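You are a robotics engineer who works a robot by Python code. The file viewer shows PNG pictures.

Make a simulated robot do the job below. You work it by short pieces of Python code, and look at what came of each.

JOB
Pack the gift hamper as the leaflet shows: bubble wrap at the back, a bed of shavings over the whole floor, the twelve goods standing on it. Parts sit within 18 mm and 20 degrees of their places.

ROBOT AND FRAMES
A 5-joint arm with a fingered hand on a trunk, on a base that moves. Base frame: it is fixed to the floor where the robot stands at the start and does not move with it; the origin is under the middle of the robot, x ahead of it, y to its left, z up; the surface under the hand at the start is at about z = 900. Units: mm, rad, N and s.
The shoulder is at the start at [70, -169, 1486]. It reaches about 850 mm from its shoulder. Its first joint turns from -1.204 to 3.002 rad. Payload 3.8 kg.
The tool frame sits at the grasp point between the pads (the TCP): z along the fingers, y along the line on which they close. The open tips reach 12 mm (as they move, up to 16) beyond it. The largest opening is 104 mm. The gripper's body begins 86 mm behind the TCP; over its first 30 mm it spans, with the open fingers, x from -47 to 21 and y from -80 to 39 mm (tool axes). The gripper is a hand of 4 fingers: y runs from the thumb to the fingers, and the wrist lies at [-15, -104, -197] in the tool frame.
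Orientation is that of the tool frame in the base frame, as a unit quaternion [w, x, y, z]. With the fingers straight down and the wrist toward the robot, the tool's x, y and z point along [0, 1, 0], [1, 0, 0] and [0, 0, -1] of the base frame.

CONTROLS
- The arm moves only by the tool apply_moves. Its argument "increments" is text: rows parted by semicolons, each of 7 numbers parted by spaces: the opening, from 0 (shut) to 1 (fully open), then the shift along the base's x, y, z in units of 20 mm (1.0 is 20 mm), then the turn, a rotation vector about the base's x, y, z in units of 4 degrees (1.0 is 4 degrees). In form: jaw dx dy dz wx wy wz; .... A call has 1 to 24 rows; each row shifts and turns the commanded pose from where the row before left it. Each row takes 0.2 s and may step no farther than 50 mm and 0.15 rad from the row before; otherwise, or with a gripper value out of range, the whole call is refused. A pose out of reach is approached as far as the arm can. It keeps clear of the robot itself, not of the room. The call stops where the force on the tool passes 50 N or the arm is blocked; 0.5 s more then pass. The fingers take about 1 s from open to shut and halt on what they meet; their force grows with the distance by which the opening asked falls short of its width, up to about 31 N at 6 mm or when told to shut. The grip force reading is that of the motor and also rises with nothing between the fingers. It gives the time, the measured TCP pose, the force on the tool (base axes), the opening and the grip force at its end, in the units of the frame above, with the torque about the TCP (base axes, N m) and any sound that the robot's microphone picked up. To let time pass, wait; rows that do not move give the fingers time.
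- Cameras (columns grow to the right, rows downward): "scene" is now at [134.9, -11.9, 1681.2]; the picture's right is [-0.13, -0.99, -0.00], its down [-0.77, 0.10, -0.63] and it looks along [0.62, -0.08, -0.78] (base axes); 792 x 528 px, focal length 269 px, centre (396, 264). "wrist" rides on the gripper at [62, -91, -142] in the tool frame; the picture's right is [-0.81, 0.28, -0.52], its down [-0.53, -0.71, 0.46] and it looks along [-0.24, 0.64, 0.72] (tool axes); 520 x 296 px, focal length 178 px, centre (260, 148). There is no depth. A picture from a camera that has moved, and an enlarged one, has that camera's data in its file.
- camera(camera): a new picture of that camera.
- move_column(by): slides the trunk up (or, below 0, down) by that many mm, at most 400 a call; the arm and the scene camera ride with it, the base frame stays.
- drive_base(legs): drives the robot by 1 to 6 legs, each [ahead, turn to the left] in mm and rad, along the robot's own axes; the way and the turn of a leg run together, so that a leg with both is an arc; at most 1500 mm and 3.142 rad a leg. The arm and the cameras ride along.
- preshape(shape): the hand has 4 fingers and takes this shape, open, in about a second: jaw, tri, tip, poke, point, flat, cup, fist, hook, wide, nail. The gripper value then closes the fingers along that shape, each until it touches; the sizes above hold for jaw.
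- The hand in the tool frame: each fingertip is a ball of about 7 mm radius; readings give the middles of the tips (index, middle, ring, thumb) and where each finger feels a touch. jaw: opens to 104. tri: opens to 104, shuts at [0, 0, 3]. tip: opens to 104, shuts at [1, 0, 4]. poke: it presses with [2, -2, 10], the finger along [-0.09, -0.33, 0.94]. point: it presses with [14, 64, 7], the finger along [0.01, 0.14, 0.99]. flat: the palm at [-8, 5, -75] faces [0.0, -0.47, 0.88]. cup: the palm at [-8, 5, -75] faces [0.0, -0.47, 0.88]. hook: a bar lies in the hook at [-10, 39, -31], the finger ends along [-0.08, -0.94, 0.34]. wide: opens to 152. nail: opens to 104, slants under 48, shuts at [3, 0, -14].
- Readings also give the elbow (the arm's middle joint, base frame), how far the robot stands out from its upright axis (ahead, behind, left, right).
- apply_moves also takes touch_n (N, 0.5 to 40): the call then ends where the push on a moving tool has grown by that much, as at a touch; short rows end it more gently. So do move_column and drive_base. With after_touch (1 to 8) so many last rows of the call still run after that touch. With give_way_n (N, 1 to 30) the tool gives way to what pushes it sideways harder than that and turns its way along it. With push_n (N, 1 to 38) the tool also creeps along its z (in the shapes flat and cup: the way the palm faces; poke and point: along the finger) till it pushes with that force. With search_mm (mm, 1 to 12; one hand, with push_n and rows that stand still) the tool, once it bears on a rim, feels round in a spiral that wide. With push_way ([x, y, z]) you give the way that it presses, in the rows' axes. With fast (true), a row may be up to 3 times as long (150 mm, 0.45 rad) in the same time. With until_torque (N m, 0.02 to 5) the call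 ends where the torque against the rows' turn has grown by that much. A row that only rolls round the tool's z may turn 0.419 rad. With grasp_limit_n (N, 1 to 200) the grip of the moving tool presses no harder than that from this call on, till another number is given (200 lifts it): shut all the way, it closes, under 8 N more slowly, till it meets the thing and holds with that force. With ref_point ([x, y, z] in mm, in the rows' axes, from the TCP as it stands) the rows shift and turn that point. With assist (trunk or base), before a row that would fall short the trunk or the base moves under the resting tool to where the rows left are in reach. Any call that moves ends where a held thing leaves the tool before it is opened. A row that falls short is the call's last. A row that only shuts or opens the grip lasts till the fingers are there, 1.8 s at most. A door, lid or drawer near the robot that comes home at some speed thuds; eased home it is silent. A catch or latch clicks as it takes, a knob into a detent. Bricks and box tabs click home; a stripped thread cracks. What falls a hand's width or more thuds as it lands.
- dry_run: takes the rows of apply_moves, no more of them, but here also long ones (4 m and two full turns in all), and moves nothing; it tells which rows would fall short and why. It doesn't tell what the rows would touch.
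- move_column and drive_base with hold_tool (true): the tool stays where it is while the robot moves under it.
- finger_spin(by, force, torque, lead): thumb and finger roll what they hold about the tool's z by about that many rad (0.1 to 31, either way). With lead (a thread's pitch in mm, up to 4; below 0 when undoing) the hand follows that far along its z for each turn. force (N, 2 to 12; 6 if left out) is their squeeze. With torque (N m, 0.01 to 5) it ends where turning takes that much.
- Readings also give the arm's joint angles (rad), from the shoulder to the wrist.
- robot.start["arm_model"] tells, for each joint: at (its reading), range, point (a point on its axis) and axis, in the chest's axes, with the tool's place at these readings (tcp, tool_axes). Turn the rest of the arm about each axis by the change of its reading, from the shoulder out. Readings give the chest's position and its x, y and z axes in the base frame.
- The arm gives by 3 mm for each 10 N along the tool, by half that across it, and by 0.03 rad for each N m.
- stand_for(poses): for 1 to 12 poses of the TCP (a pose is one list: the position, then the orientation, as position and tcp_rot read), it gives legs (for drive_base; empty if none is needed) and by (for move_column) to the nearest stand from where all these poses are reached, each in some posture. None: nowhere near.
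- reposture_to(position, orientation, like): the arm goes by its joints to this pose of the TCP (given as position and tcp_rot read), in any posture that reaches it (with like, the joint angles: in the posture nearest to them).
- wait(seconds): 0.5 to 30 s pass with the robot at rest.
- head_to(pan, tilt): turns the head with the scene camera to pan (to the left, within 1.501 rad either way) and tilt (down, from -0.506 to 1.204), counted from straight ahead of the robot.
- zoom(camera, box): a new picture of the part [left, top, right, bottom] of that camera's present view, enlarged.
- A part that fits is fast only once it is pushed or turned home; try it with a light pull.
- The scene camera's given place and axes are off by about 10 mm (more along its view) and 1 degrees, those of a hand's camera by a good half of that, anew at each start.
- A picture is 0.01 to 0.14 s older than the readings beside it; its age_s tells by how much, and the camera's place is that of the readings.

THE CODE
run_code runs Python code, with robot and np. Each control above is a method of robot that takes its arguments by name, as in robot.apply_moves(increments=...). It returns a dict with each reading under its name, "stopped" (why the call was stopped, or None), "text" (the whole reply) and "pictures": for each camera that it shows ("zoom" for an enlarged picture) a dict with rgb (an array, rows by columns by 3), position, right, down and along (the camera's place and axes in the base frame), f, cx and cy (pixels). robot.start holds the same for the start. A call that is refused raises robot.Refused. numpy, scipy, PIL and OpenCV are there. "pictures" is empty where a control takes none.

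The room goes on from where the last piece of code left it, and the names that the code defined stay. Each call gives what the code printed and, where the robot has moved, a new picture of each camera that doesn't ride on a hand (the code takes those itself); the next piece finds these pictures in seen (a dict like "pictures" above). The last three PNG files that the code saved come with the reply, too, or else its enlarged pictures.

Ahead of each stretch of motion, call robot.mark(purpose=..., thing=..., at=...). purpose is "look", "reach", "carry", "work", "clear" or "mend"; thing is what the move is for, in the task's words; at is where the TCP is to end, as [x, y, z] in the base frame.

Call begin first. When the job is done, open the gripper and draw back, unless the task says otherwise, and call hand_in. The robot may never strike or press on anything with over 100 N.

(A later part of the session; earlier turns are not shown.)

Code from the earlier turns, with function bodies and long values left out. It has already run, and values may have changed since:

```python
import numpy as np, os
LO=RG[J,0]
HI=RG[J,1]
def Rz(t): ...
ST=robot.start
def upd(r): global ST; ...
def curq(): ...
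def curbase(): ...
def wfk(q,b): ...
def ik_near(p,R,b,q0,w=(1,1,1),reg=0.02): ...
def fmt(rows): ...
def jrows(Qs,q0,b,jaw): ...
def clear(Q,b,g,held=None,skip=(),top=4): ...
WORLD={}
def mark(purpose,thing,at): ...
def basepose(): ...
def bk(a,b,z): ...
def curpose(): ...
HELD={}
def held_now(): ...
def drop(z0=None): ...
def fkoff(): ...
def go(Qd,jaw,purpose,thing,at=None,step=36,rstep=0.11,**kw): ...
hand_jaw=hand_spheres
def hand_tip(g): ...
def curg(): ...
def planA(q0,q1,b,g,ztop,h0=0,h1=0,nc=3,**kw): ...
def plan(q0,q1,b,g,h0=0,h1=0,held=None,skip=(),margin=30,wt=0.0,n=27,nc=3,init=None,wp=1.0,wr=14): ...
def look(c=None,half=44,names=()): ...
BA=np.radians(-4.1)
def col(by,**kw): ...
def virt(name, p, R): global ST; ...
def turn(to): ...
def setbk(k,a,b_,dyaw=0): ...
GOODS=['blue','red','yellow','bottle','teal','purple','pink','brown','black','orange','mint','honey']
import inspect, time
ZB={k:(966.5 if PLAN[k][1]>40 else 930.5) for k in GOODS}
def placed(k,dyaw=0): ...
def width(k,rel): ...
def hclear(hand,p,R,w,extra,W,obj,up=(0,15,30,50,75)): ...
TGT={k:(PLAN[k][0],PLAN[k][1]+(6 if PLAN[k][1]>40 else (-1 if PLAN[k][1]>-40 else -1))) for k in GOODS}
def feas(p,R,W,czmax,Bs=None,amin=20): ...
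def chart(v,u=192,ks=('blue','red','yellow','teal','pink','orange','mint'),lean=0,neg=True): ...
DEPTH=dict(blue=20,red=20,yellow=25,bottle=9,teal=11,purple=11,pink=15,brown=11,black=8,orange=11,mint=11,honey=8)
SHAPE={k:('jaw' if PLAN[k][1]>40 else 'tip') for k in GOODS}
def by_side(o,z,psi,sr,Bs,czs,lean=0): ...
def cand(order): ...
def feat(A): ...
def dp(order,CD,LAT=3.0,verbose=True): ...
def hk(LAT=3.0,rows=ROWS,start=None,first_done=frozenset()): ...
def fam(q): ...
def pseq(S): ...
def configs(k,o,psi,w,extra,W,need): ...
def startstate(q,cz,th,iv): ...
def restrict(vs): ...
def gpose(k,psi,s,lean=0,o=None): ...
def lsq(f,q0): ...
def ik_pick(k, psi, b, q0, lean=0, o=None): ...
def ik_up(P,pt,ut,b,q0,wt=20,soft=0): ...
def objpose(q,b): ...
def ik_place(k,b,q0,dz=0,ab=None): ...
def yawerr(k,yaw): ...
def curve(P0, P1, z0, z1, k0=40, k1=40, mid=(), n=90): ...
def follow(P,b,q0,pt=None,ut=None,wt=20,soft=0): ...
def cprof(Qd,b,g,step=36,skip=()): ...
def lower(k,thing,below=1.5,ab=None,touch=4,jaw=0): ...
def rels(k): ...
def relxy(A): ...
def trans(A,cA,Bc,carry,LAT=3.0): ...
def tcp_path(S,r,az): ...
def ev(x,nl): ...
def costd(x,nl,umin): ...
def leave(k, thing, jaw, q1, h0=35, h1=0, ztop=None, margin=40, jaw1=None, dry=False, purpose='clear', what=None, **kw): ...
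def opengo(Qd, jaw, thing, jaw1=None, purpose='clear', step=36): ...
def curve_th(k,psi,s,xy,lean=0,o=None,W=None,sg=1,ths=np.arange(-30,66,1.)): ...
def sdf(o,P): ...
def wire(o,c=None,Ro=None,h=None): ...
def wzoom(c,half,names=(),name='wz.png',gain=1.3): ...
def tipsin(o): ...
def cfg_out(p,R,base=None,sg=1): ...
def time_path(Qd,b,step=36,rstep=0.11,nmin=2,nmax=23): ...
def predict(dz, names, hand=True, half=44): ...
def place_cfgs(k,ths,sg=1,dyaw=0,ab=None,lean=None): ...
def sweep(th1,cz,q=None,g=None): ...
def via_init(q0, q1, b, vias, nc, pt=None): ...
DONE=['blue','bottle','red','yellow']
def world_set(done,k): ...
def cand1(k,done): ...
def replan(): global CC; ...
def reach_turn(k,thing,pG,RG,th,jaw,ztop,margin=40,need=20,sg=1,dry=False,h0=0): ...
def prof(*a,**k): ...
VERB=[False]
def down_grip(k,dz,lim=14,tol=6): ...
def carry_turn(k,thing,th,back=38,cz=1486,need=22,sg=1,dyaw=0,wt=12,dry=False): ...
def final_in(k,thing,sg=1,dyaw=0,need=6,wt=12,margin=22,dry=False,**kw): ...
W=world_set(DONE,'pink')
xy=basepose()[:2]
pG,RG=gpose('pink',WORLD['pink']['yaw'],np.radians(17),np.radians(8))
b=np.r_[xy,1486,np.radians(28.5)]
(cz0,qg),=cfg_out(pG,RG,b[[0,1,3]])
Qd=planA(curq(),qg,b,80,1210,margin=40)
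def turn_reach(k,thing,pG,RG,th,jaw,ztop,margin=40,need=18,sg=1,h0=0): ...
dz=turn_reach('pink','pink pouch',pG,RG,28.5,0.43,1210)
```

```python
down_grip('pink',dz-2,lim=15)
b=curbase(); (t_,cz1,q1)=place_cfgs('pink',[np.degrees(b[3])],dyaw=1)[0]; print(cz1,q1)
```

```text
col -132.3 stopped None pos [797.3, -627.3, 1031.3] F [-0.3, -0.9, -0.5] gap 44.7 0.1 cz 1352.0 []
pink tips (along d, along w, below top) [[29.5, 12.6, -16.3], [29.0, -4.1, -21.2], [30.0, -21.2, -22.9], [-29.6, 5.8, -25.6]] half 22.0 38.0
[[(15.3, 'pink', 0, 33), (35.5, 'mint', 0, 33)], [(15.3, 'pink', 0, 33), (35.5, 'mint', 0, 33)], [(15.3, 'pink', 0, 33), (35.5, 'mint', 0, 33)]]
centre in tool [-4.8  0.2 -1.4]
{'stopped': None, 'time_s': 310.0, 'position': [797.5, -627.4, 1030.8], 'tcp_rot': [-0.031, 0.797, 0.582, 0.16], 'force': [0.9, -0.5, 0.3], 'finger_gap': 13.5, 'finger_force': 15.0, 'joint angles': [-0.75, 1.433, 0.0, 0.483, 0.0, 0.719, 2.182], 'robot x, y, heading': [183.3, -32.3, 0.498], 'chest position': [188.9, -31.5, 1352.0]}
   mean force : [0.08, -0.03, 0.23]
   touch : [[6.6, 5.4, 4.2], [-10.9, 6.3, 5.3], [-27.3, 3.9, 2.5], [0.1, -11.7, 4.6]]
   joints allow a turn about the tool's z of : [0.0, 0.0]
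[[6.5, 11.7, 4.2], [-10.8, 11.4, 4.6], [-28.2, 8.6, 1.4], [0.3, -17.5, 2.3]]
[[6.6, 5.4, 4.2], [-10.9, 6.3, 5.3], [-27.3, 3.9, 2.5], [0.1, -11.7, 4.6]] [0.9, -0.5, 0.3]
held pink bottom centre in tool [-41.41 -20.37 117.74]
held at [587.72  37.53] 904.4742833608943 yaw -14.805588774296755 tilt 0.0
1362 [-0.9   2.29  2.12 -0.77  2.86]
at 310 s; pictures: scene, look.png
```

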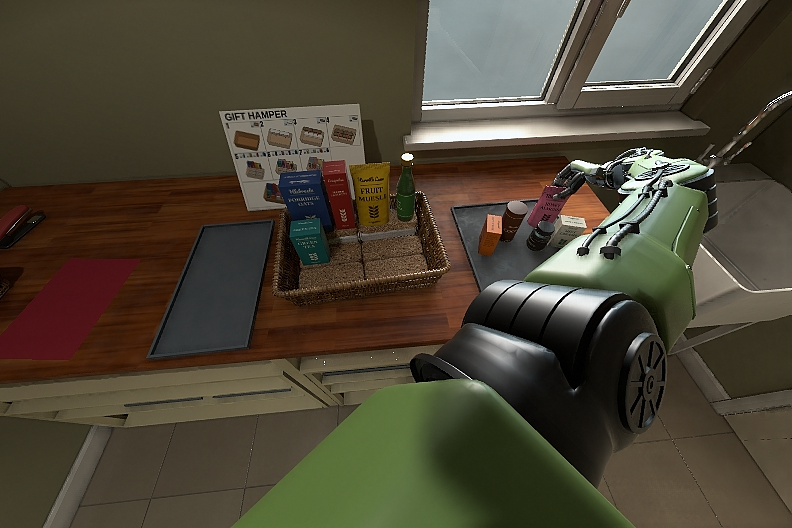

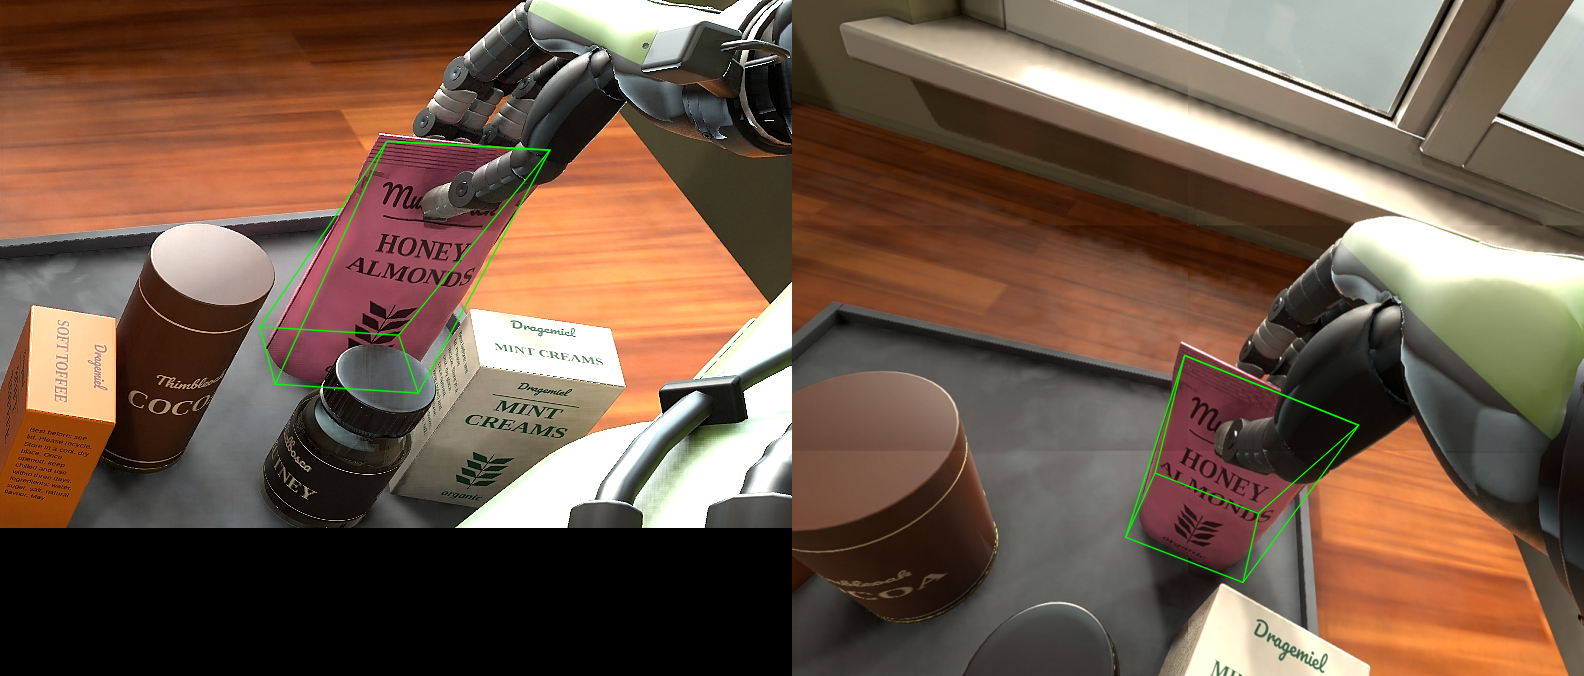

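```python
pT=wfk(q1,np.r_[b[:2],cz1,b[3]])[0]; mark('carry','pink pouch',pT); r=col(1486-curbase()[2]); print(r['torque'],r['fingertips'])
HELD['o']['w']=80
look(held_now()[0]+[0,0,80],30); wzoom(held_now()[0]+[0,0,100],50)
```

```text
col 134.0 stopped None pos [797.6, -628.0, 1164.0] F [-0.6, -0.7, -1.1] gap 10.0 15.1 cz 1485.9 [('touch', [[5.9, 5.4, 4.9], [-11.3, 5.6, 5.1], [-26.5, 4.1, 0.8], [0.1, -10.9, 4.5]])]
[0.0, -0.02, -0.01] [[6.5, 11.7, 4.2], [-10.8, 11.4, 4.6], [-27.7, 9.5, 0.2], [1.4, -15.8, 3.4]]
held at [588.11  37.85] 1037.662057715304 yaw -14.900516388143743 tilt 0.12219751795354461
at 312 s; pictures: scene, look.png, wz.png
```

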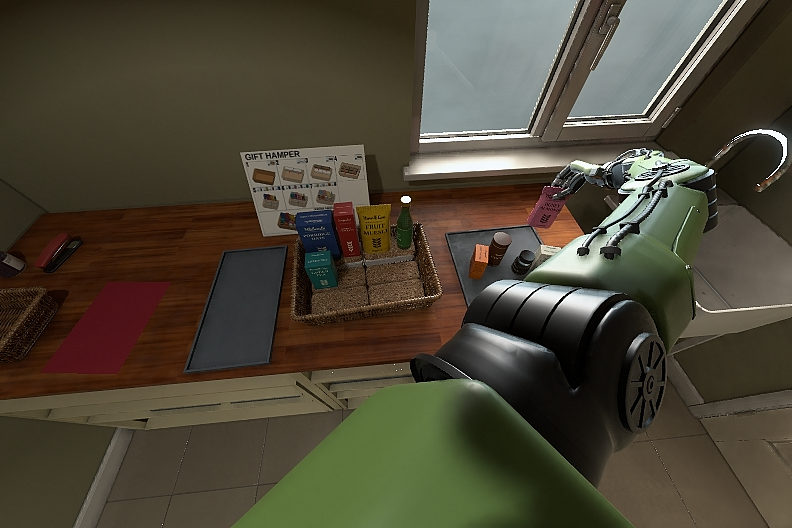

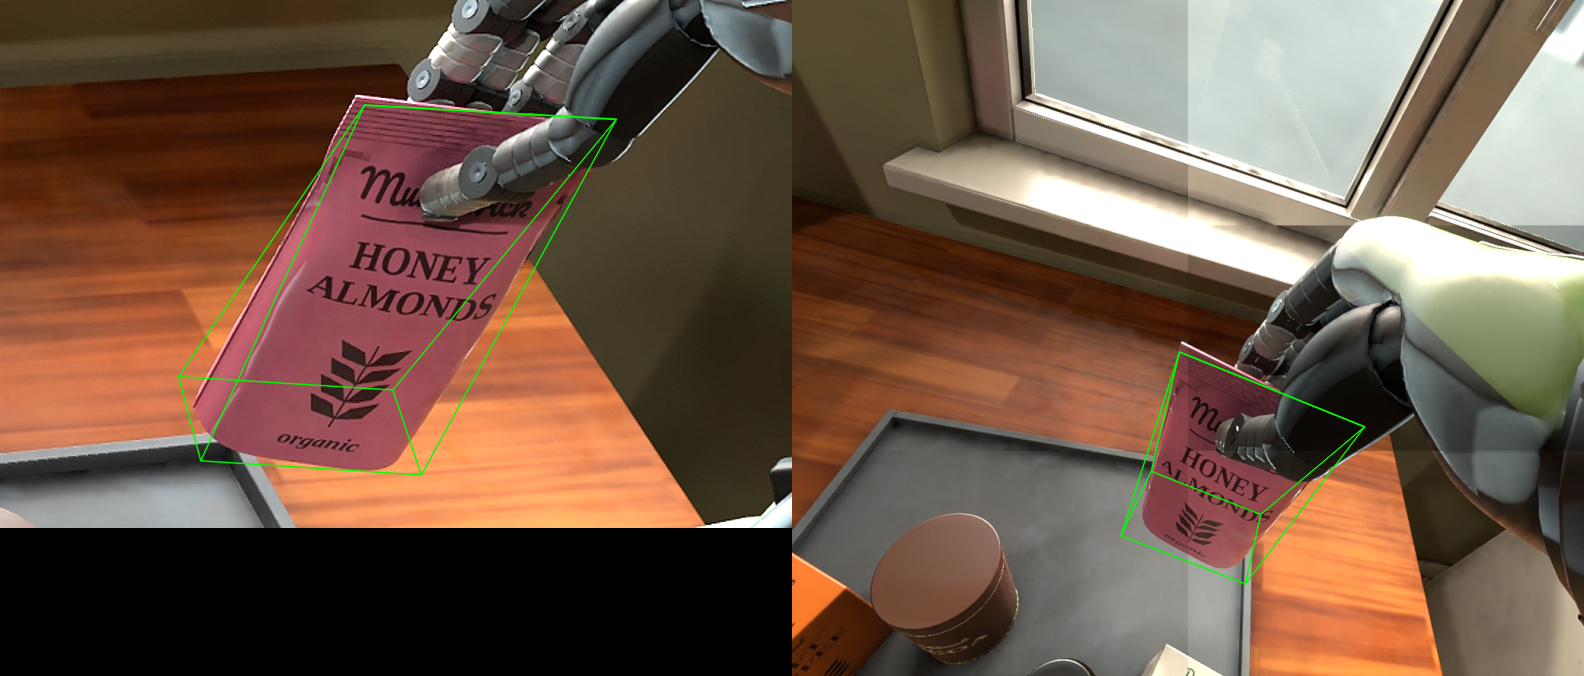

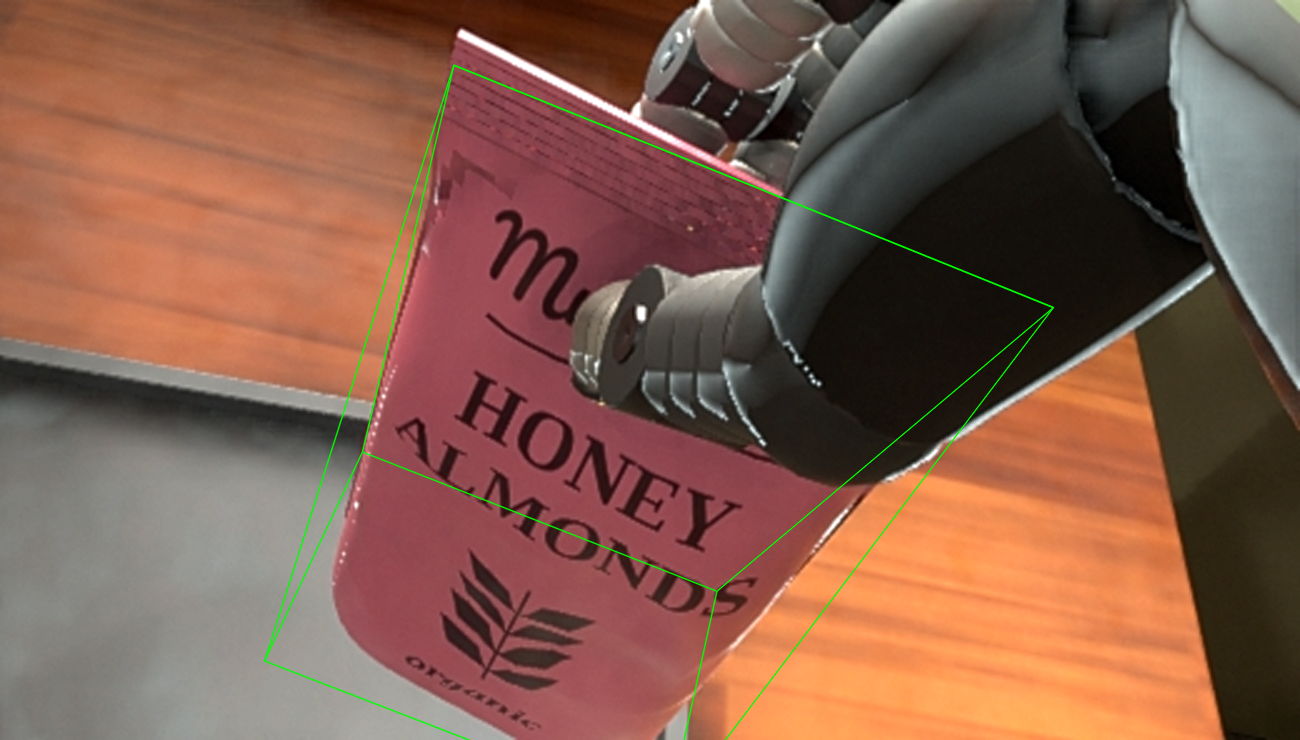

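```python
def held_adjust(dyaw=0,dc=(0,0,0)):
    Q=HELD['Ro']@Rz(np.radians(dyaw))@HELD['Ro'].T; d=curpose()[1].T@np.array(dc,float)
    HELD['S'][:,:3]=(HELD['S'][:,:3]-HELD['ct'])@Q.T+HELD['ct']+d; HELD['Ro']=Q@HELD['Ro']; HELD['ct']=HELD['ct']+d
held_adjust(-5,(1.5,0,0)); TGT['pink']=(51,-2)
b=curbase(); (t_,cz1,q1)=place_cfgs('pink',[np.degrees(b[3])])[0]; print(cz1,q1); pT=wfk(q1,np.r_[b[:2],cz1,b[3]])[0]
Qc=plan(curq(),q1,b,curg(),held=HELD['S'],margin=35,wt=10,nc=3,n=31,wr=8,init=via_init(curq(),q1,b,[np.array([790,-500,1085.]),bk(230,-50,1080),bk(100,-50,1065)],3)); cprof(Qc,b,curg())
print(clear(q1,np.r_[b[:2],cz1,b[3]],32,None))
```

```text
1351 [-0.83  2.21  2.13 -0.7   2.73]
[ 798. -617. 1043.] yaw -16 tilt 0.1 [-0.75  1.44  0.49  0.77  2.14] [(55.3, 'mint', 58), (59.0, 'brown', 60)]
[ 805. -593. 1049.] yaw -9 tilt 0.2 [-0.74  1.47  0.51  0.83  2.08] [(43.7, 'brown', 60), (59.3, 'mint', 58)]
[ 810. -568. 1054.] yaw -2 tilt 0.3 [-0.74  1.49  0.54  0.89  2.03] [(34.7, 'brown', 60), (67.8, 'mint', 58)]
[ 815. -541. 1058.] yaw 5 tilt 0.4 [-0.74  1.51  0.58  0.94  1.97] [(33.8, 'brown', 60), (81.8, 'mint', 58)]
[ 819. -514. 1061.] yaw 11 tilt 0.3 [-0.74  1.54  0.63  0.98  1.92] [(35.8, 'brown', 60), (70.8, 'orange', 60)]
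[ 821. -485. 1062.] yaw 18 tilt 0.2 [-0.75  1.56  0.69  1.    1.86] [(37.9, 'brown', 60), (63.4, 'orange', 60)]
[ 821. -455. 1061.] yaw 25 tilt 0.1 [-0.76  1.59  0.76  1.02  1.81] [(38.5, 'brown', 59), (58.4, 'orange', 60)]
[ 819. -422. 1059.] yaw 32 tilt 0.2 [-0.77  1.62  0.84  1.03  1.75] [(40.7, 'brown', 58), (56.1, 'orange', 60)]
[ 814. -387. 1055.] yaw 38 tilt 0.3 [-0.78  1.65  0.93  1.02  1.7 ] [(47.7, 'brown', 58), (54.7, 'orange', 59)]
[ 806. -349. 1050.] yaw 45 tilt 0.5 [-0.79  1.69  1.03  1.    1.65] [(57.1, 'orange', 59), (67.4, 'brown', 58)]
[ 796. -311. 1045.] yaw 50 tilt 0.8 [-0.8   1.71  1.14  0.96  1.62] [(46.5, 'basket', 63), (63.0, 'orange', 58)]
[ 785. -273. 1040.] yaw 54 tilt 1.3 [-0.8   1.74  1.25  0.89  1.6 ] [(40.2, 'basket', 62), (61.8, 'bottle', 15)]
[ 776. -235. 1037.] yaw 55 tilt 1.6 [-0.79  1.76  1.38  0.79  1.61] [(35.9, 'basket', 64), (40.0, 'bottle', 26)]
[ 769. -197. 1036.] yaw 54 tilt 1.5 [-0.77  1.78  1.51  0.64  1.65] [(33.3, 'bottle', 26), (34.9, 'basket', 58)]
[ 768. -166. 1039.] yaw 49 tilt 1.2 [-0.74  1.8   1.64  0.46  1.73] [(33.2, 'bottle', 61), (37.2, 'basket', 58)]
[ 769. -145. 1043.] yaw 43 tilt 1.2 [-0.73  1.83  1.75  0.28  1.84] [(37.3, 'bottle', 61), (44.0, 'yellow', 61)]
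[ 772. -130. 1048.] yaw 36 tilt 1.6 [-0.72  1.86  1.83  0.11  1.95] [(41.7, 'yellow', 61), (43.1, 'bottle', 61)]
[ 775. -121. 1053.] yaw 30 tilt 2.1 [-0.72  1.9   1.9  -0.05  2.07] [(41.5, 'yellow', 61), (47.3, 'bottle', 61)]
[ 778. -114. 1057.] yaw 23 tilt 2.4 [-0.72  1.95  1.97 -0.2   2.19] [(41.9, 'yellow', 61), (50.1, 'bottle', 61)]
[ 781. -108. 1061.] yaw 16 tilt 2.4 [-0.74  2.01  2.02 -0.35  2.33] [(42.8, 'yellow', 61), (52.0, 'bottle', 61)]
[ 785. -103. 1064.] yaw 9 tilt 1.9 [-0.77  2.08  2.07 -0.49  2.47] [(43.7, 'yellow', 61), (53.4, 'bottle', 61)]
[ 789.  -97. 1066.] yaw 3 tilt 0.8 [-0.81  2.17  2.11 -0.64  2.64] [(44.3, 'yellow', 61), (49.8, 'red', 63)]
[ 792.  -93. 1067.] yaw -0 tilt 0.0 [-0.83  2.21  2.13 -0.7   2.73] [(44.0, 'yellow', 61), (44.8, 'red', 63)]
[(13.9, 'yellow', 0, 15), (39.6, 'bottle', 0, 26), (51.7, 'red', 0, 10), (79.3, 'A1', 0, 32)]
at 312 s; pictures: none, as the robot has not moved
```

```python
r=go(Qc,0,'carry','pink pouch',at=pT)
dz=ZB['pink']-held_now()[0][2]; print(dz); predict(dz+8,[]); print(clear(curq(),curbase()+[*fkoff()[:2],dz,0],32,None,top=3)); look(held_now()[0]+[0,0,30],50,names=['yellow','C1'])
```

```text
go 23 rows; stopped None pos [ 793.   -87.3 1192.6] err [-0.51  1.11 -0.36] rot err [ 0.14 -0.14 -0.04] F [-0.5, 0.5, -1.9] gap 8.9 14.8 cz 1485.6 [('touch', [[6.3, 6.2, 4.6], [-11.6, 6.1, 6.8], [-27.1, 4.2, 0.6], [-0.9, -10.9, 4.8]])]
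-134.457566548366
[[(34.1, 'yellow', 0, 15), (44.4, 'red', 0, 63)], [(27.1, 'yellow', 0, 15), (28.3, 'A1', 0, 63)], [(7.9, 'C1', 0, 58), (18.4, 'B1', 0, 60)]]
[(14.9, 'yellow', 0, 15), (41.1, 'bottle', 0, 26), (51.2, 'red', 0, 4)]
held at [49.6  -2.31] 1066.257566548366 yaw -0.04065157158720326 tilt 0.19759500405264555
at 317 s; pictures: scene, look.png
```

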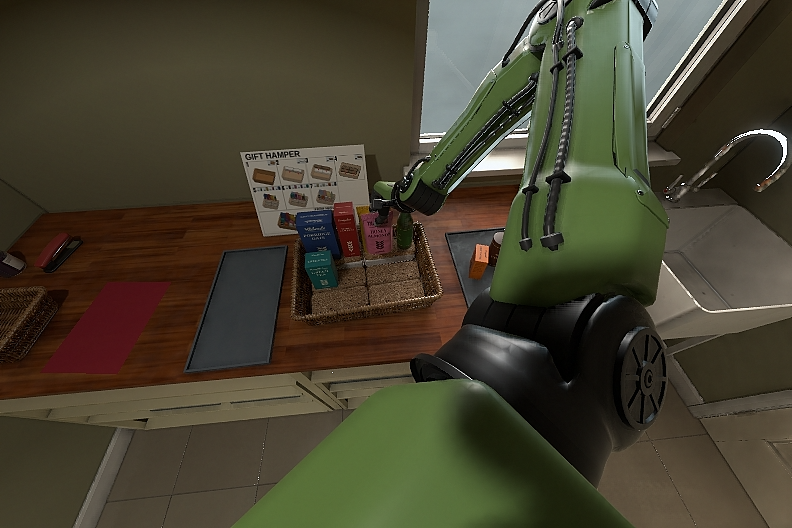

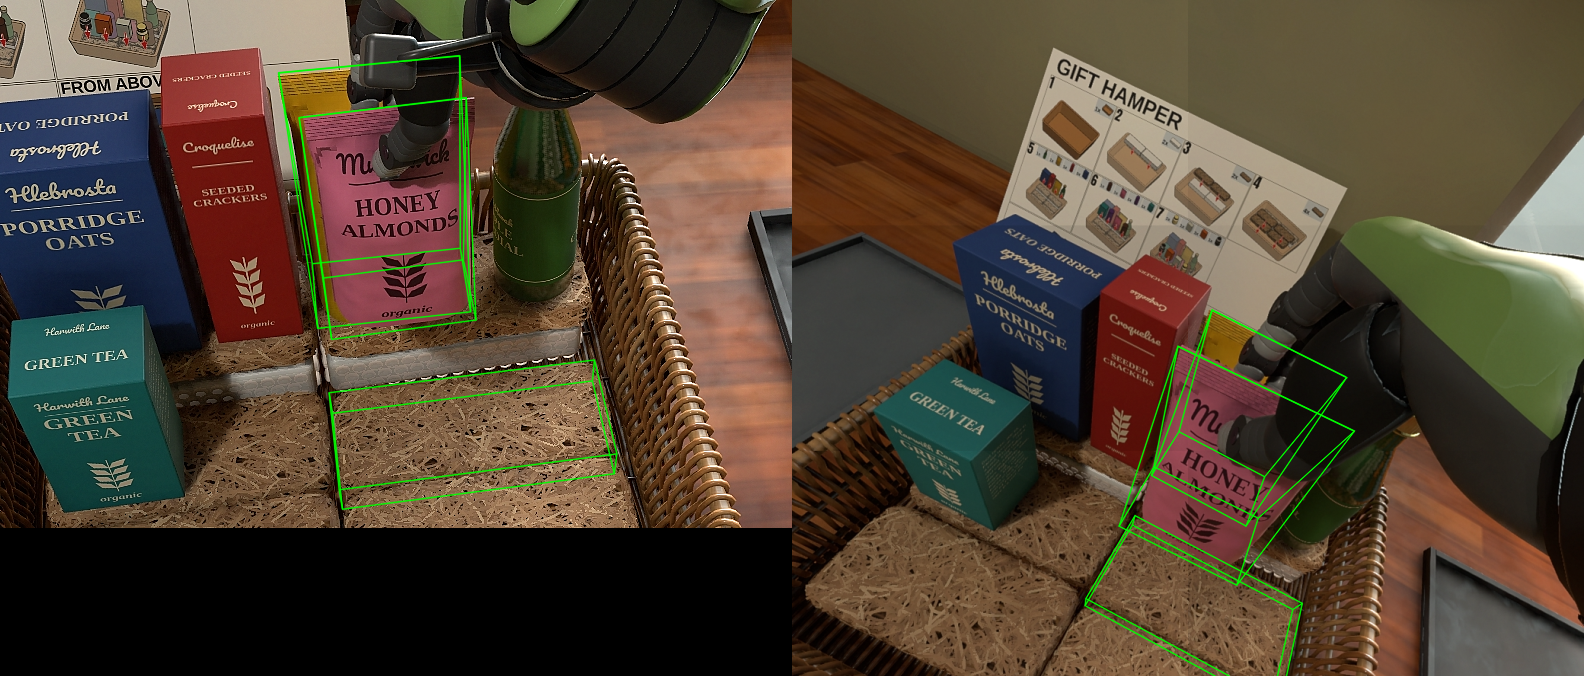

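```python
r=col(dz-0.3); print(r['torque']); look(held_now()[0]+[0,0,70],44,names=['yellow'])
```

```text
col -134.8 stopped None pos [793.3, -88.9, 1059.9] F [-0.1, 0.7, -1.6] gap 8.9 15.1 cz 1353.5 [('touch', [[6.0, 5.7, 4.1], [-11.1, 6.2, 6.3], [-27.1, 4.6, 1.8], [-0.9, -11.1, 4.5]])]
[0.0, 0.01, 0.03]
held at [51.55 -2.21] 933.574176992105 yaw -0.02719666657070625 tilt 0.028489606689444214
at 319 s; pictures: scene, look.png
```

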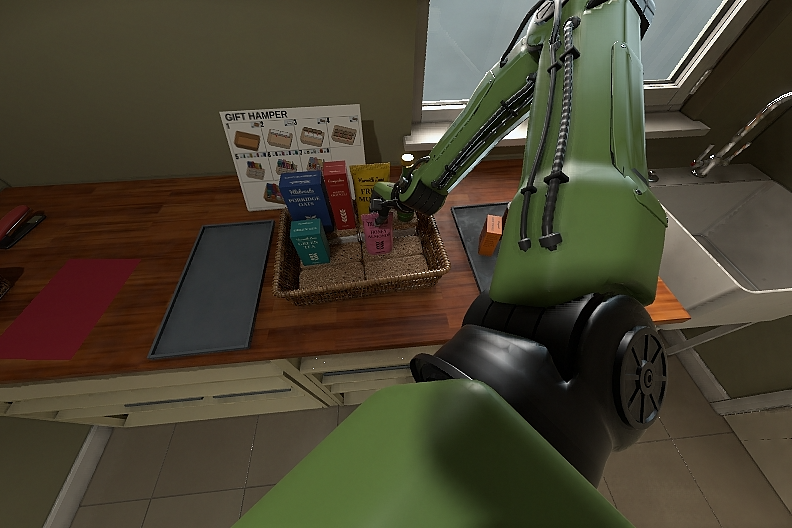

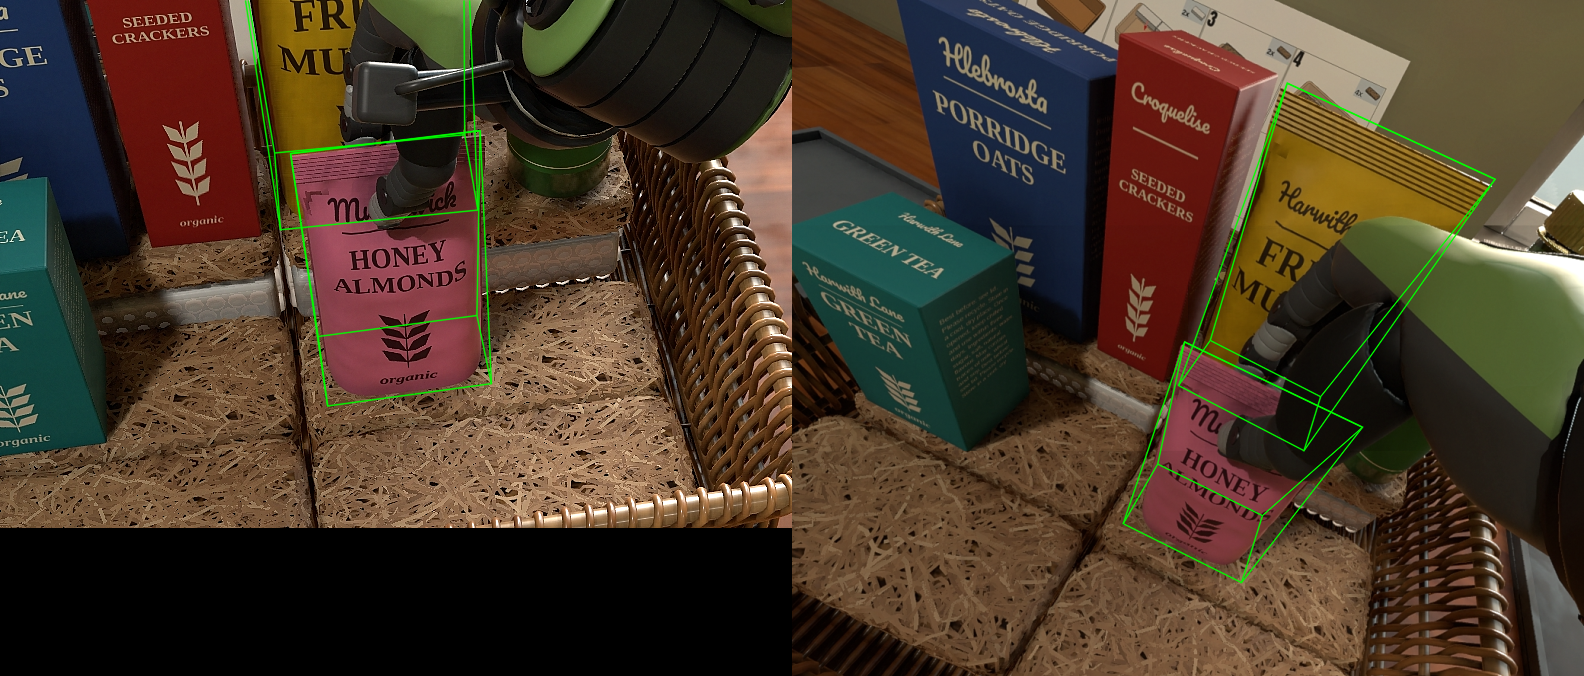

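```python
def setdown(k,thing,jaw,dz,up=None):
    b=curbase(); q=curq(); p,R,_,_=wfk(q,b); q1=ik_near(p+[0,0,dz],R,b,q); drop(ZB[k]); DONE.append(k)
    r=upd(robot.apply_moves(increments=fmt(jrows(np.array([q1,q1]),q,b,[0,jaw])))); print('open',r['position'],r['fingertips'],r.get('touch'),r['force'],[(x,r[x]) for x in r if 'sound' in x])
    up=1486-curbase()[2] if up is None else up; c=clear(curq(),curbase(),curg(),top=3); print(c)
    mark('clear',thing,np.array(ST['position'])+[0,0,up]); col(up)
setdown('pink','pink pouch',0.33,-2.2); look(bk(20,10,1020),50,names=['pink','yellow','teal'])
```

```text
set pink [51.55 -2.21] 933.574176992105 -0.027196666570699888 tilt 0.028489606689444214
open [794.2, -88.9, 1057.3] [[6.2, 24.8, 3.7], [-10.5, 24.5, 4.0], [-26.6, 25.0, -0.1], [-0.5, -25.0, 2.6]] None [0.2, -1.0, -0.3] []
[(7.6, 'pink', 0, 33), (12.1, 'yellow', 0, 15), (39.2, 'bottle', 0, 26)]
col 132.6 stopped None pos [794.2, -90.7, 1189.0] F [0.2, -0.9, 0.8] gap 33.3 0.1 cz 1483.4 []
at 323 s; pictures: scene, look.png
```

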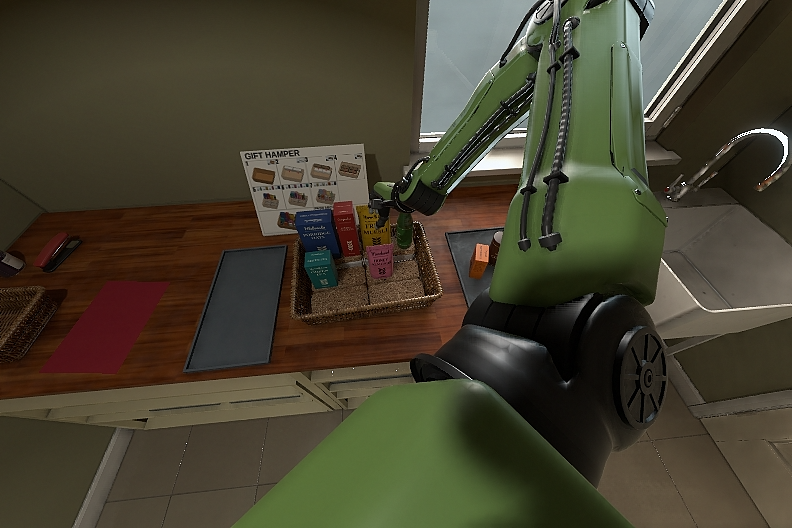

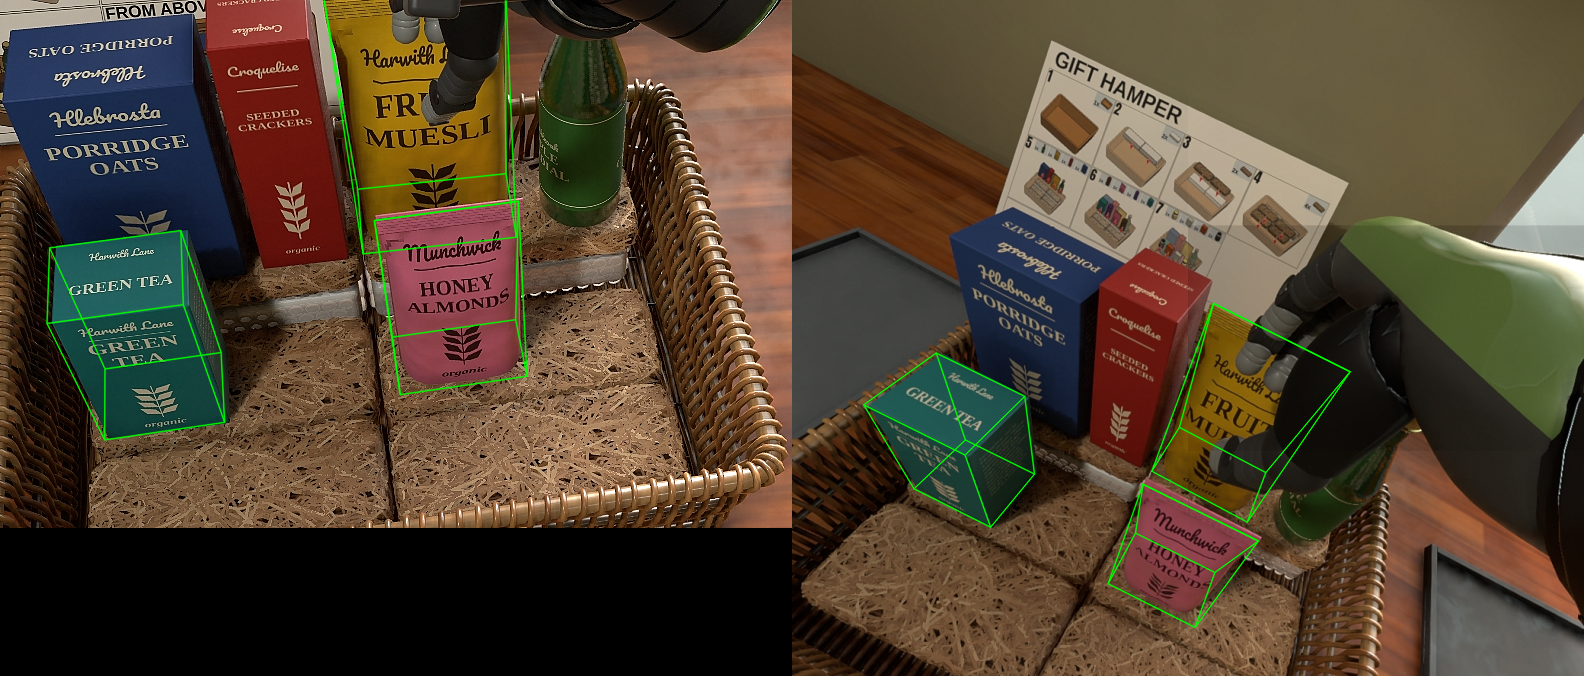

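```python
setbk('pink',52.5,2)
t0=time.time()
for shp in ('tip','jaw'):
    for k in GOODS: SHAPE[k]=shp
    try: print(shp); S=replan()
    except Exception as e: print(repr(e))
    print(time.time()-t0)
```

```text
tip
purple  v0 th-10.0 cz1486 psi -80 s-10 q[ 0.1  0.7  1.6 -1.6  1.1] f-0.7 p0.1 -> v0 th  5.0 cz1486 psi  40 s -9 q[ 0.4 -0.3  1.4 -1.3 -0.6] f-0.5 p0.4 4.9
brown   v0 th  5.0 cz1486 psi -40 s-10 q[ 0.4  0.6  1.1 -1.1  0.6] f-0.5 p0.1 -> v0 th  5.0 cz1470 psi  10 s -9 q[ 0.3  0.1  1.6 -1.3 -0.1] f-0.4 p0.1 6.1
honey   v0 th  5.0 cz1486 psi -80 s-15 q[ 0.3  0.7  0.8 -1.3  1.1] f-0.8 p0.1 -> v0 th  5.0 cz1486 psi  20 s-14 q[ 0.   0.   1.8 -1.2 -0.3] f-0.2 p0.6 8.2
black   v0 th  5.0 cz1486 psi -50 s-13 q[ 0.3  0.6  1.  -1.1  0.8] f-0.5 p0.1 -> v0 th 32.5 cz1486 psi  50 s-15 q[ 0.1  0.   1.7 -1.2 -0.4] f-0.2 p0.2 11.5
mint    v0 th 32.5 cz1395 psi -26 s 19 q[-0.8  1.2  0.4  0.8  2.2] f1.0 p1.1 -> v0 th 32.5 cz1365 psi  -4 s 20 q[-0.9  2.   2.3 -0.9  2.7] f0.4 p0.7 16.0
orange  v0 th 32.5 cz1486 psi -27 s  7 q[-1.   1.4  1.5 -0.4  2.3] f0.4 p1.1 -> v0 th 40.0 cz1335 psi  83 s  6 q[-0.8  2.1  1.9  0.3  1.6] f1.3 p0.6 20.7

49.44422888755798
jaw
purple  v0 th-12.5 cz1380 psi  50 s-14 q[-0.9  1.9  1.5  0.6  0.9] f1.4 p0.4 -> v0 th 45.0 cz1365 psi 130 s-13 q[-0.9  2.1  1.5  0.8  0.8] f1.6 p0.9 5.5
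brown   v0 th 22.5 cz1380 psi  50 s -9 q[-0.9  1.7  1.   0.7  1.2] f1.3 p0.4 -> v0 th 22.5 cz1365 psi  40 s -8 q[-0.9  2.2  1.9 -0.3  1.9] f0.8 p0.9 8.9
honey   v0 th 22.5 cz1350 psi  60 s-17 q[-0.9  1.4  0.5  1.3  0.7] f1.5 p1.1 -> v0 th 22.5 cz1350 psi 110 s-16 q[-0.9  2.1  1.8  0.5  0.7] f1.5 p0.4 12.0
black   v0 th 22.5 cz1365 psi  30 s  1 q[-0.9  1.5  0.8  0.9  1.4] f1.3 p0.4 -> v0 th 52.5 cz1350 psi 100 s  1 q[-0.8  2.   1.8  0.3  1.4] f1.3 p0.3 15.8
mint    v0 th 32.5 cz1395 psi -26 s 19 q[-0.8  1.2  0.4  0.8  2.2] f1.0 p1.1 -> v0 th 32.5 cz1365 psi  -4 s 20 q[-0.9  2.   2.3 -0.9  2.7] f0.4 p0.8 20.9
orange  v0 th 32.5 cz1486 psi -27 s  7 q[-1.   1.4  1.5 -0.4  2.3] f0.4 p1.1 -> v0 th 45.0 cz1380 psi  86 s  8 q[-0.9  2.   1.8  0.3  1.5] f1.3 p0.8 25.7

84.46433520317078
at 323 s; pictures: none, as the robot has not moved
```

```python
for k in GOODS: SHAPE[k]='tip'
hand_spheres=hand_tip; xy=basepose()[:2]
def round_opts(k,th,cz=1486,psis=range(-120,-10,10),lean=0,q0=(0.2,0.6,1.6,-1.5,0.9),q1=(0.4,-0.1,1.6,-1.3,-0.3),show=True):
    b=np.r_[xy,cz,np.radians(th)]; w=width(k,0); out=[]
    for ps in psis:
        q,s,e=ik_pick(k,np.radians(ps),b,np.array(q0),np.radians(lean))
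        if e>0.05 or not -26<s<16: continue
        c0=clear(q,b,w+20,skip=(k,),top=1)[0]; virt(k,*wfk(q,b)[:2]); qq=ik_place(k,b,np.array(q1)); R1=wfk(qq,b)[1]; c,yaw,t=objpose(qq,b)
        c1=min(clear(ik_up(c+[0,0,h],HELD['ct'],HELD['Ro'][:,2],b,qq),b,w+10,skip=(k,),top=1)[0] for h in (0,30,60)); HELD.clear()
        mg=min(np.minimum(q-LO,HI-q).min(),np.minimum(qq-LO,HI-qq).min())
        if show and t<1: print('th',th,'lean',lean,'psi',ps,'s %.0f'%s,q.round(2),c0[:2],'-> psi %.0f'%np.degrees(np.arctan2(R1[1,1],R1[0,1])),qq.round(2),c1[:2],'mg %.2f'%mg)
for th in (0,3,6):
    for lean in (0,8): round_opts('purple',th,lean=lean)
```

```text
th 0 lean 8 psi -110 s -11 [ 0.08  0.75  1.45 -1.9   1.66] (102.8, 'honey') -> psi 39 [ 0.37 -0.35  1.43 -1.08 -0.73] (11.6, 'red') mg 0.05
th 0 lean 8 psi -100 s -13 [ 0.    0.77  1.53 -1.83  1.56] (96.0, 'honey') -> psi 41 [ 0.37 -0.36  1.44 -1.07 -0.77] (11.1, 'red') mg 0.04
th 0 lean 8 psi -90 s -14 [-0.06  0.79  1.6  -1.75  1.46] (89.3, 'honey') -> psi 42 [ 0.36 -0.36  1.44 -1.06 -0.81] (10.5, 'red') mg 0.04
th 0 lean 8 psi -80 s -17 [-0.13  0.82  1.65 -1.67  1.37] (82.8, 'honey') -> psi 44 [ 0.36 -0.36  1.44 -1.06 -0.85] (9.8, 'red') mg 0.04
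th 3 lean 8 psi -100 s -22 [ 0.06  0.78  1.4  -1.91  1.46] (96.3, 'honey') -> psi 48 [ 0.31 -0.33  1.51 -1.02 -0.92] (14.3, 'teal') mg 0.07
th 3 lean 8 psi -90 s -22 [-0.03  0.8   1.51 -1.83  1.39] (89.7, 'honey') -> psi 48 [ 0.31 -0.33  1.51 -1.02 -0.93] (14.2, 'teal') mg 0.07
th 3 lean 8 psi -80 s -23 [-0.12  0.83  1.59 -1.74  1.32] (83.1, 'honey') -> psi 49 [ 0.3  -0.33  1.52 -1.01 -0.96] (13.9, 'teal') mg 0.07
th 3 lean 8 psi -70 s -25 [-0.21  0.87  1.67 -1.64  1.27] (77.0, 'honey') -> psi 50 [ 0.3  -0.33  1.52 -1.   -0.98] (13.6, 'teal') mg 0.07
th 3 lean 8 psi -60 s -26 [-0.31  0.92  1.73 -1.53  1.22] (71.7, 'honey') -> psi 51 [ 0.29 -0.34  1.52 -0.98 -1.01] (13.3, 'teal') mg 0.06
at 323 s; pictures: none, as the robot has not moved
```

```python
hand_spheres=hand_jaw; print(sweep(-12,curbase()[2])); hand_spheres=hand_tip
DEPTH.update(purple=12,brown=12)
for th0,th1 in ((-10,6),(-14,6),(-14,9)):
    b0=np.r_[xy,1484,np.radians(th0)]; b1=np.r_[xy,1484,np.radians(th1)]
    for ps in (-80,-70,-60):
        q,s,e=ik_pick('purple',np.radians(ps),b0,np.array([0.1,0.7,1.6,-1.6,1.1])); virt('purple',*wfk(q,b0)[:2]); qq=ik_place('purple',b1,np.array([0.4,-0.3,1.4,-1.3,-0.6])); R1=wfk(qq,b1)[1]; c=objpose(qq,b1)[0]
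        ql=ik_up(objpose(q,b0)[0]+[0,0,120],HELD['ct'],HELD['Ro'][:,2],b0,q)
        print(th0,th1,ps,'s %.0f'%s,q.round(2),'lifted',ql.round(2),'psi %.0f'%np.degrees(np.arctan2(R1[1,1],R1[0,1])),qq.round(2),[clear(ik_up(c+[0,0,h],HELD['ct'],HELD['Ro'][:,2],b1,qq),b1,66,skip=('purple',),top=1)[0][:2] for h in (0,40,80)]); HELD.clear()
for th in (6,9): round_opts('brown',th,psis=range(-70,-10,10),q0=(0.4,0.6,1.1,-1.1,0.6),q1=(0.3,0.1,1.6,-1.3,-0.1))
```

```text
(43.0, 'bottle', 0, 31, 23)
-10 6 -80 s -10 [ 0.08  0.66  1.62 -1.61  1.14] lifted [ 0.21  0.74  1.86 -1.97  1.04] psi 41 [ 0.44 -0.24  1.44 -1.26 -0.64] [(13.2, 'red'), (13.4, 'red'), (17.9, 'red')]
-10 6 -70 s -14 [ 0.06  0.67  1.64 -1.55  0.98] lifted [ 0.22  0.74  1.84 -1.97  0.95] psi 46 [ 0.42 -0.25  1.46 -1.24 -0.75] [(12.4, 'teal'), (15.8, 'red'), (20.8, 'red')]
-10 6 -60 s -17 [ 0.03  0.68  1.67 -1.48  0.83] lifted [ 0.24  0.74  1.82 -1.97  0.88] psi 50 [ 0.41 -0.26  1.47 -1.22 -0.85] [(10.7, 'teal'), (18.6, 'red'), (23.9, 'red')]
-14 6 -80 s -3 [ 0.1   0.61  1.65 -1.52  1.15] lifted [ 0.28  0.67  1.84 -1.97  1.18] psi 31 [ 0.45 -0.23  1.43 -1.27 -0.43] [(9.1, 'red'), (9.8, 'red'), (13.7, 'red')]
-14 6 -70 s -8 [ 0.1   0.61  1.65 -1.48  0.95] lifted [ 0.3   0.67  1.81 -1.97  1.05] psi 39 [ 0.44 -0.24  1.44 -1.26 -0.59] [(12.4, 'red'), (12.5, 'red'), (16.7, 'red')]
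-14 6 -60 s -13 [ 0.08  0.61  1.66 -1.44  0.77] lifted [ 0.29  0.67  1.82 -1.93  0.88] psi 45 [ 0.43 -0.25  1.45 -1.25 -0.73] [(12.8, 'teal'), (15.3, 'red'), (20.1, 'red')]
-14 9 -80 s -3 [ 0.1   0.61  1.65 -1.52  1.15] lifted [ 0.28  0.67  1.84 -1.97  1.18] psi 29 [ 0.43 -0.17  1.48 -1.28 -0.35] [(9.1, 'red'), (9.9, 'red'), (13.9, 'red')]
-14 9 -70 s -8 [ 0.1   0.61  1.65 -1.48  0.95] lifted [ 0.3   0.67  1.81 -1.97  1.05] psi 37 [ 0.42 -0.19  1.49 -1.27 -0.51] [(12.3, 'red'), (12.3, 'red'), (16.6, 'red')]
-14 9 -60 s -13 [ 0.08  0.61  1.66 -1.44  0.77] lifted [ 0.29  0.67  1.82 -1.93  0.88] psi 43 [ 0.41 -0.2   1.5  -1.26 -0.65] [(13.6, 'teal'), (14.9, 'red'), (19.8, 'red')]
th 6 lean 0 psi -70 s 9 [ 0.32  0.59  1.19 -1.19  1.28] (2.1, 'orange') -> psi -16 [ 0.26  0.13  1.64 -1.25  0.45] (8.0, 'bottle') mg 0.53
th 6 lean 0 psi -60 s 1 [ 0.37  0.58  1.15 -1.2   1.03] (7.8, 'orange') -> psi -5 [ 0.28  0.11  1.62 -1.27  0.2 ] (6.4, 'bottle') mg 0.51
th 6 lean 0 psi -50 s -6 [ 0.38  0.57  1.14 -1.18  0.82] (14.6, 'orange') -> psi 4 [ 0.29  0.1   1.62 -1.26 -0.  ] (10.8, 'bottle') mg 0.50
th 6 lean 0 psi -40 s -11 [ 0.37  0.57  1.14 -1.15  0.63] (22.0, 'orange') -> psi 13 [ 0.28  0.09  1.62 -1.24 -0.18] (16.3, 'bottle') mg 0.49
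th 6 lean 0 psi -30 s -16 [ 0.35  0.57  1.17 -1.1   0.45] (28.7, 'orange') -> psi 20 [ 0.27  0.08  1.64 -1.21 -0.34] (16.2, 'bottle') mg 0.48
th 6 lean 0 psi -20 s -22 [ 0.32  0.57  1.2  -1.05  0.27] (34.4, 'orange') -> psi 27 [ 0.24  0.07  1.66 -1.16 -0.49] (7.2, 'pink') mg 0.47
th 9 lean 0 psi -70 s 3 [ 0.33  0.63  1.16 -1.27  1.26] (2.3, 'orange') -> psi -11 [ 0.25  0.18  1.66 -1.28  0.38] (6.1, 'bottle') mg 0.58
th 9 lean 0 psi -60 s -3 [ 0.35  0.62  1.14 -1.25  1.04] (7.9, 'orange') -> psi -1 [ 0.26  0.16  1.65 -1.28  0.17] (7.9, 'bottle') mg 0.57
th 9 lean 0 psi -50 s -9 [ 0.35  0.62  1.14 -1.22  0.84] (14.7, 'orange') -> psi 7 [ 0.26  0.15  1.66 -1.27 -0.01] (13.5, 'bottle') mg 0.56
th 9 lean 0 psi -40 s -14 [ 0.33  0.62  1.16 -1.17  0.66] (21.8, 'orange') -> psi 15 [ 0.24  0.15  1.66 -1.24 -0.17] (16.5, 'bottle') mg 0.55
th 9 lean 0 psi -30 s -19 [ 0.3   0.62  1.19 -1.12  0.49] (28.3, 'orange') -> psi 22 [ 0.23  0.14  1.68 -1.2  -0.31] (13.2, 'pink') mg 0.54
th 9 lean 0 psi -20 s -24 [ 0.26  0.62  1.23 -1.06  0.33] (33.8, 'orange') -> psi 28 [ 0.2   0.13  1.7  -1.16 -0.45] (4.8, 'pink') mg 0.53
at 323 s; pictures: none, as the robot has not moved
```

```python
mark('reach','purple tin',gpose('purple',-1.2,0)[0]); turn(np.radians(-13))
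r=upd(robot.preshape(shape='tip')); print(r['fingertips'])
b=curbase(); qg,s,e=ik_pick('purple',np.radians(-70),b,np.array([0.1,0.6,1.65,-1.5,1.0])); print(qg,s,e)
VERB[0]=True; Qd=planA(curq(),qg,b,86,1130,h0=0,h1=28,margin=40); prof(Qd,b,86); VERB[0]=False
look(np.array([580,-560,990.]),names=['purple','honey','orange','brown'])
```

```text
turn None [190.  -31.7] -12.696593134829698 [608.4, -472.6, 1189.0]
[[-0.3, 58.2, 3.1], [-8.5, -4.0, -45.2], [-25.8, -7.4, -52.3], [-0.1, -58.6, 1.5]]
[ 0.09  0.63  1.65 -1.51  0.96] -9.798149395986508 9.652892041245309e-08
[ 591. -483. 1183.] [  7. -27.  30.] elb 1581 164.3 purple 27
[ 567. -498. 1174.] [  4. -27.  28.] elb 1551 145.9 purple 33
[ 548. -511. 1165.] [  2. -27.  27.] elb 1516 130.2 purple 33
[ 532. -522. 1156.] [ -1. -27.  25.] elb 1478 117.0 purple 10
[ 520. -532. 1147.] [ -3. -26.  23.] elb 1437 105.4 purple 33
[ 513. -540. 1138.] [ -5. -25.  20.] elb 1394 94.7 purple 33
[ 509. -548. 1129.] [ -7. -23.  18.] elb 1351 84.3 purple 33
[ 508. -555. 1119.] [ -9. -20.  14.] elb 1310 73.6 purple 33
[ 510. -564. 1109.] [ -9. -16.  11.] elb 1273 62.0 purple 33
[ 513. -572. 1099.] [ -8. -11.   7.] elb 1247 51.1 purple 33
[ 517. -579. 1089.] [-6. -6.  4.] elb 1231 41.0 purple 33
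[ 520. -586. 1077.] [-4. -2.  1.] elb 1222 30.0 purple 10
[ 522. -590. 1049.] [-1.  0. -0.] elb 1215 14.9 purple 34
[ 522. -590. 1033.] [-0. -0.  0.] elb 1211 4.6 purple 16
at 326 s; pictures: scene, look.png
```

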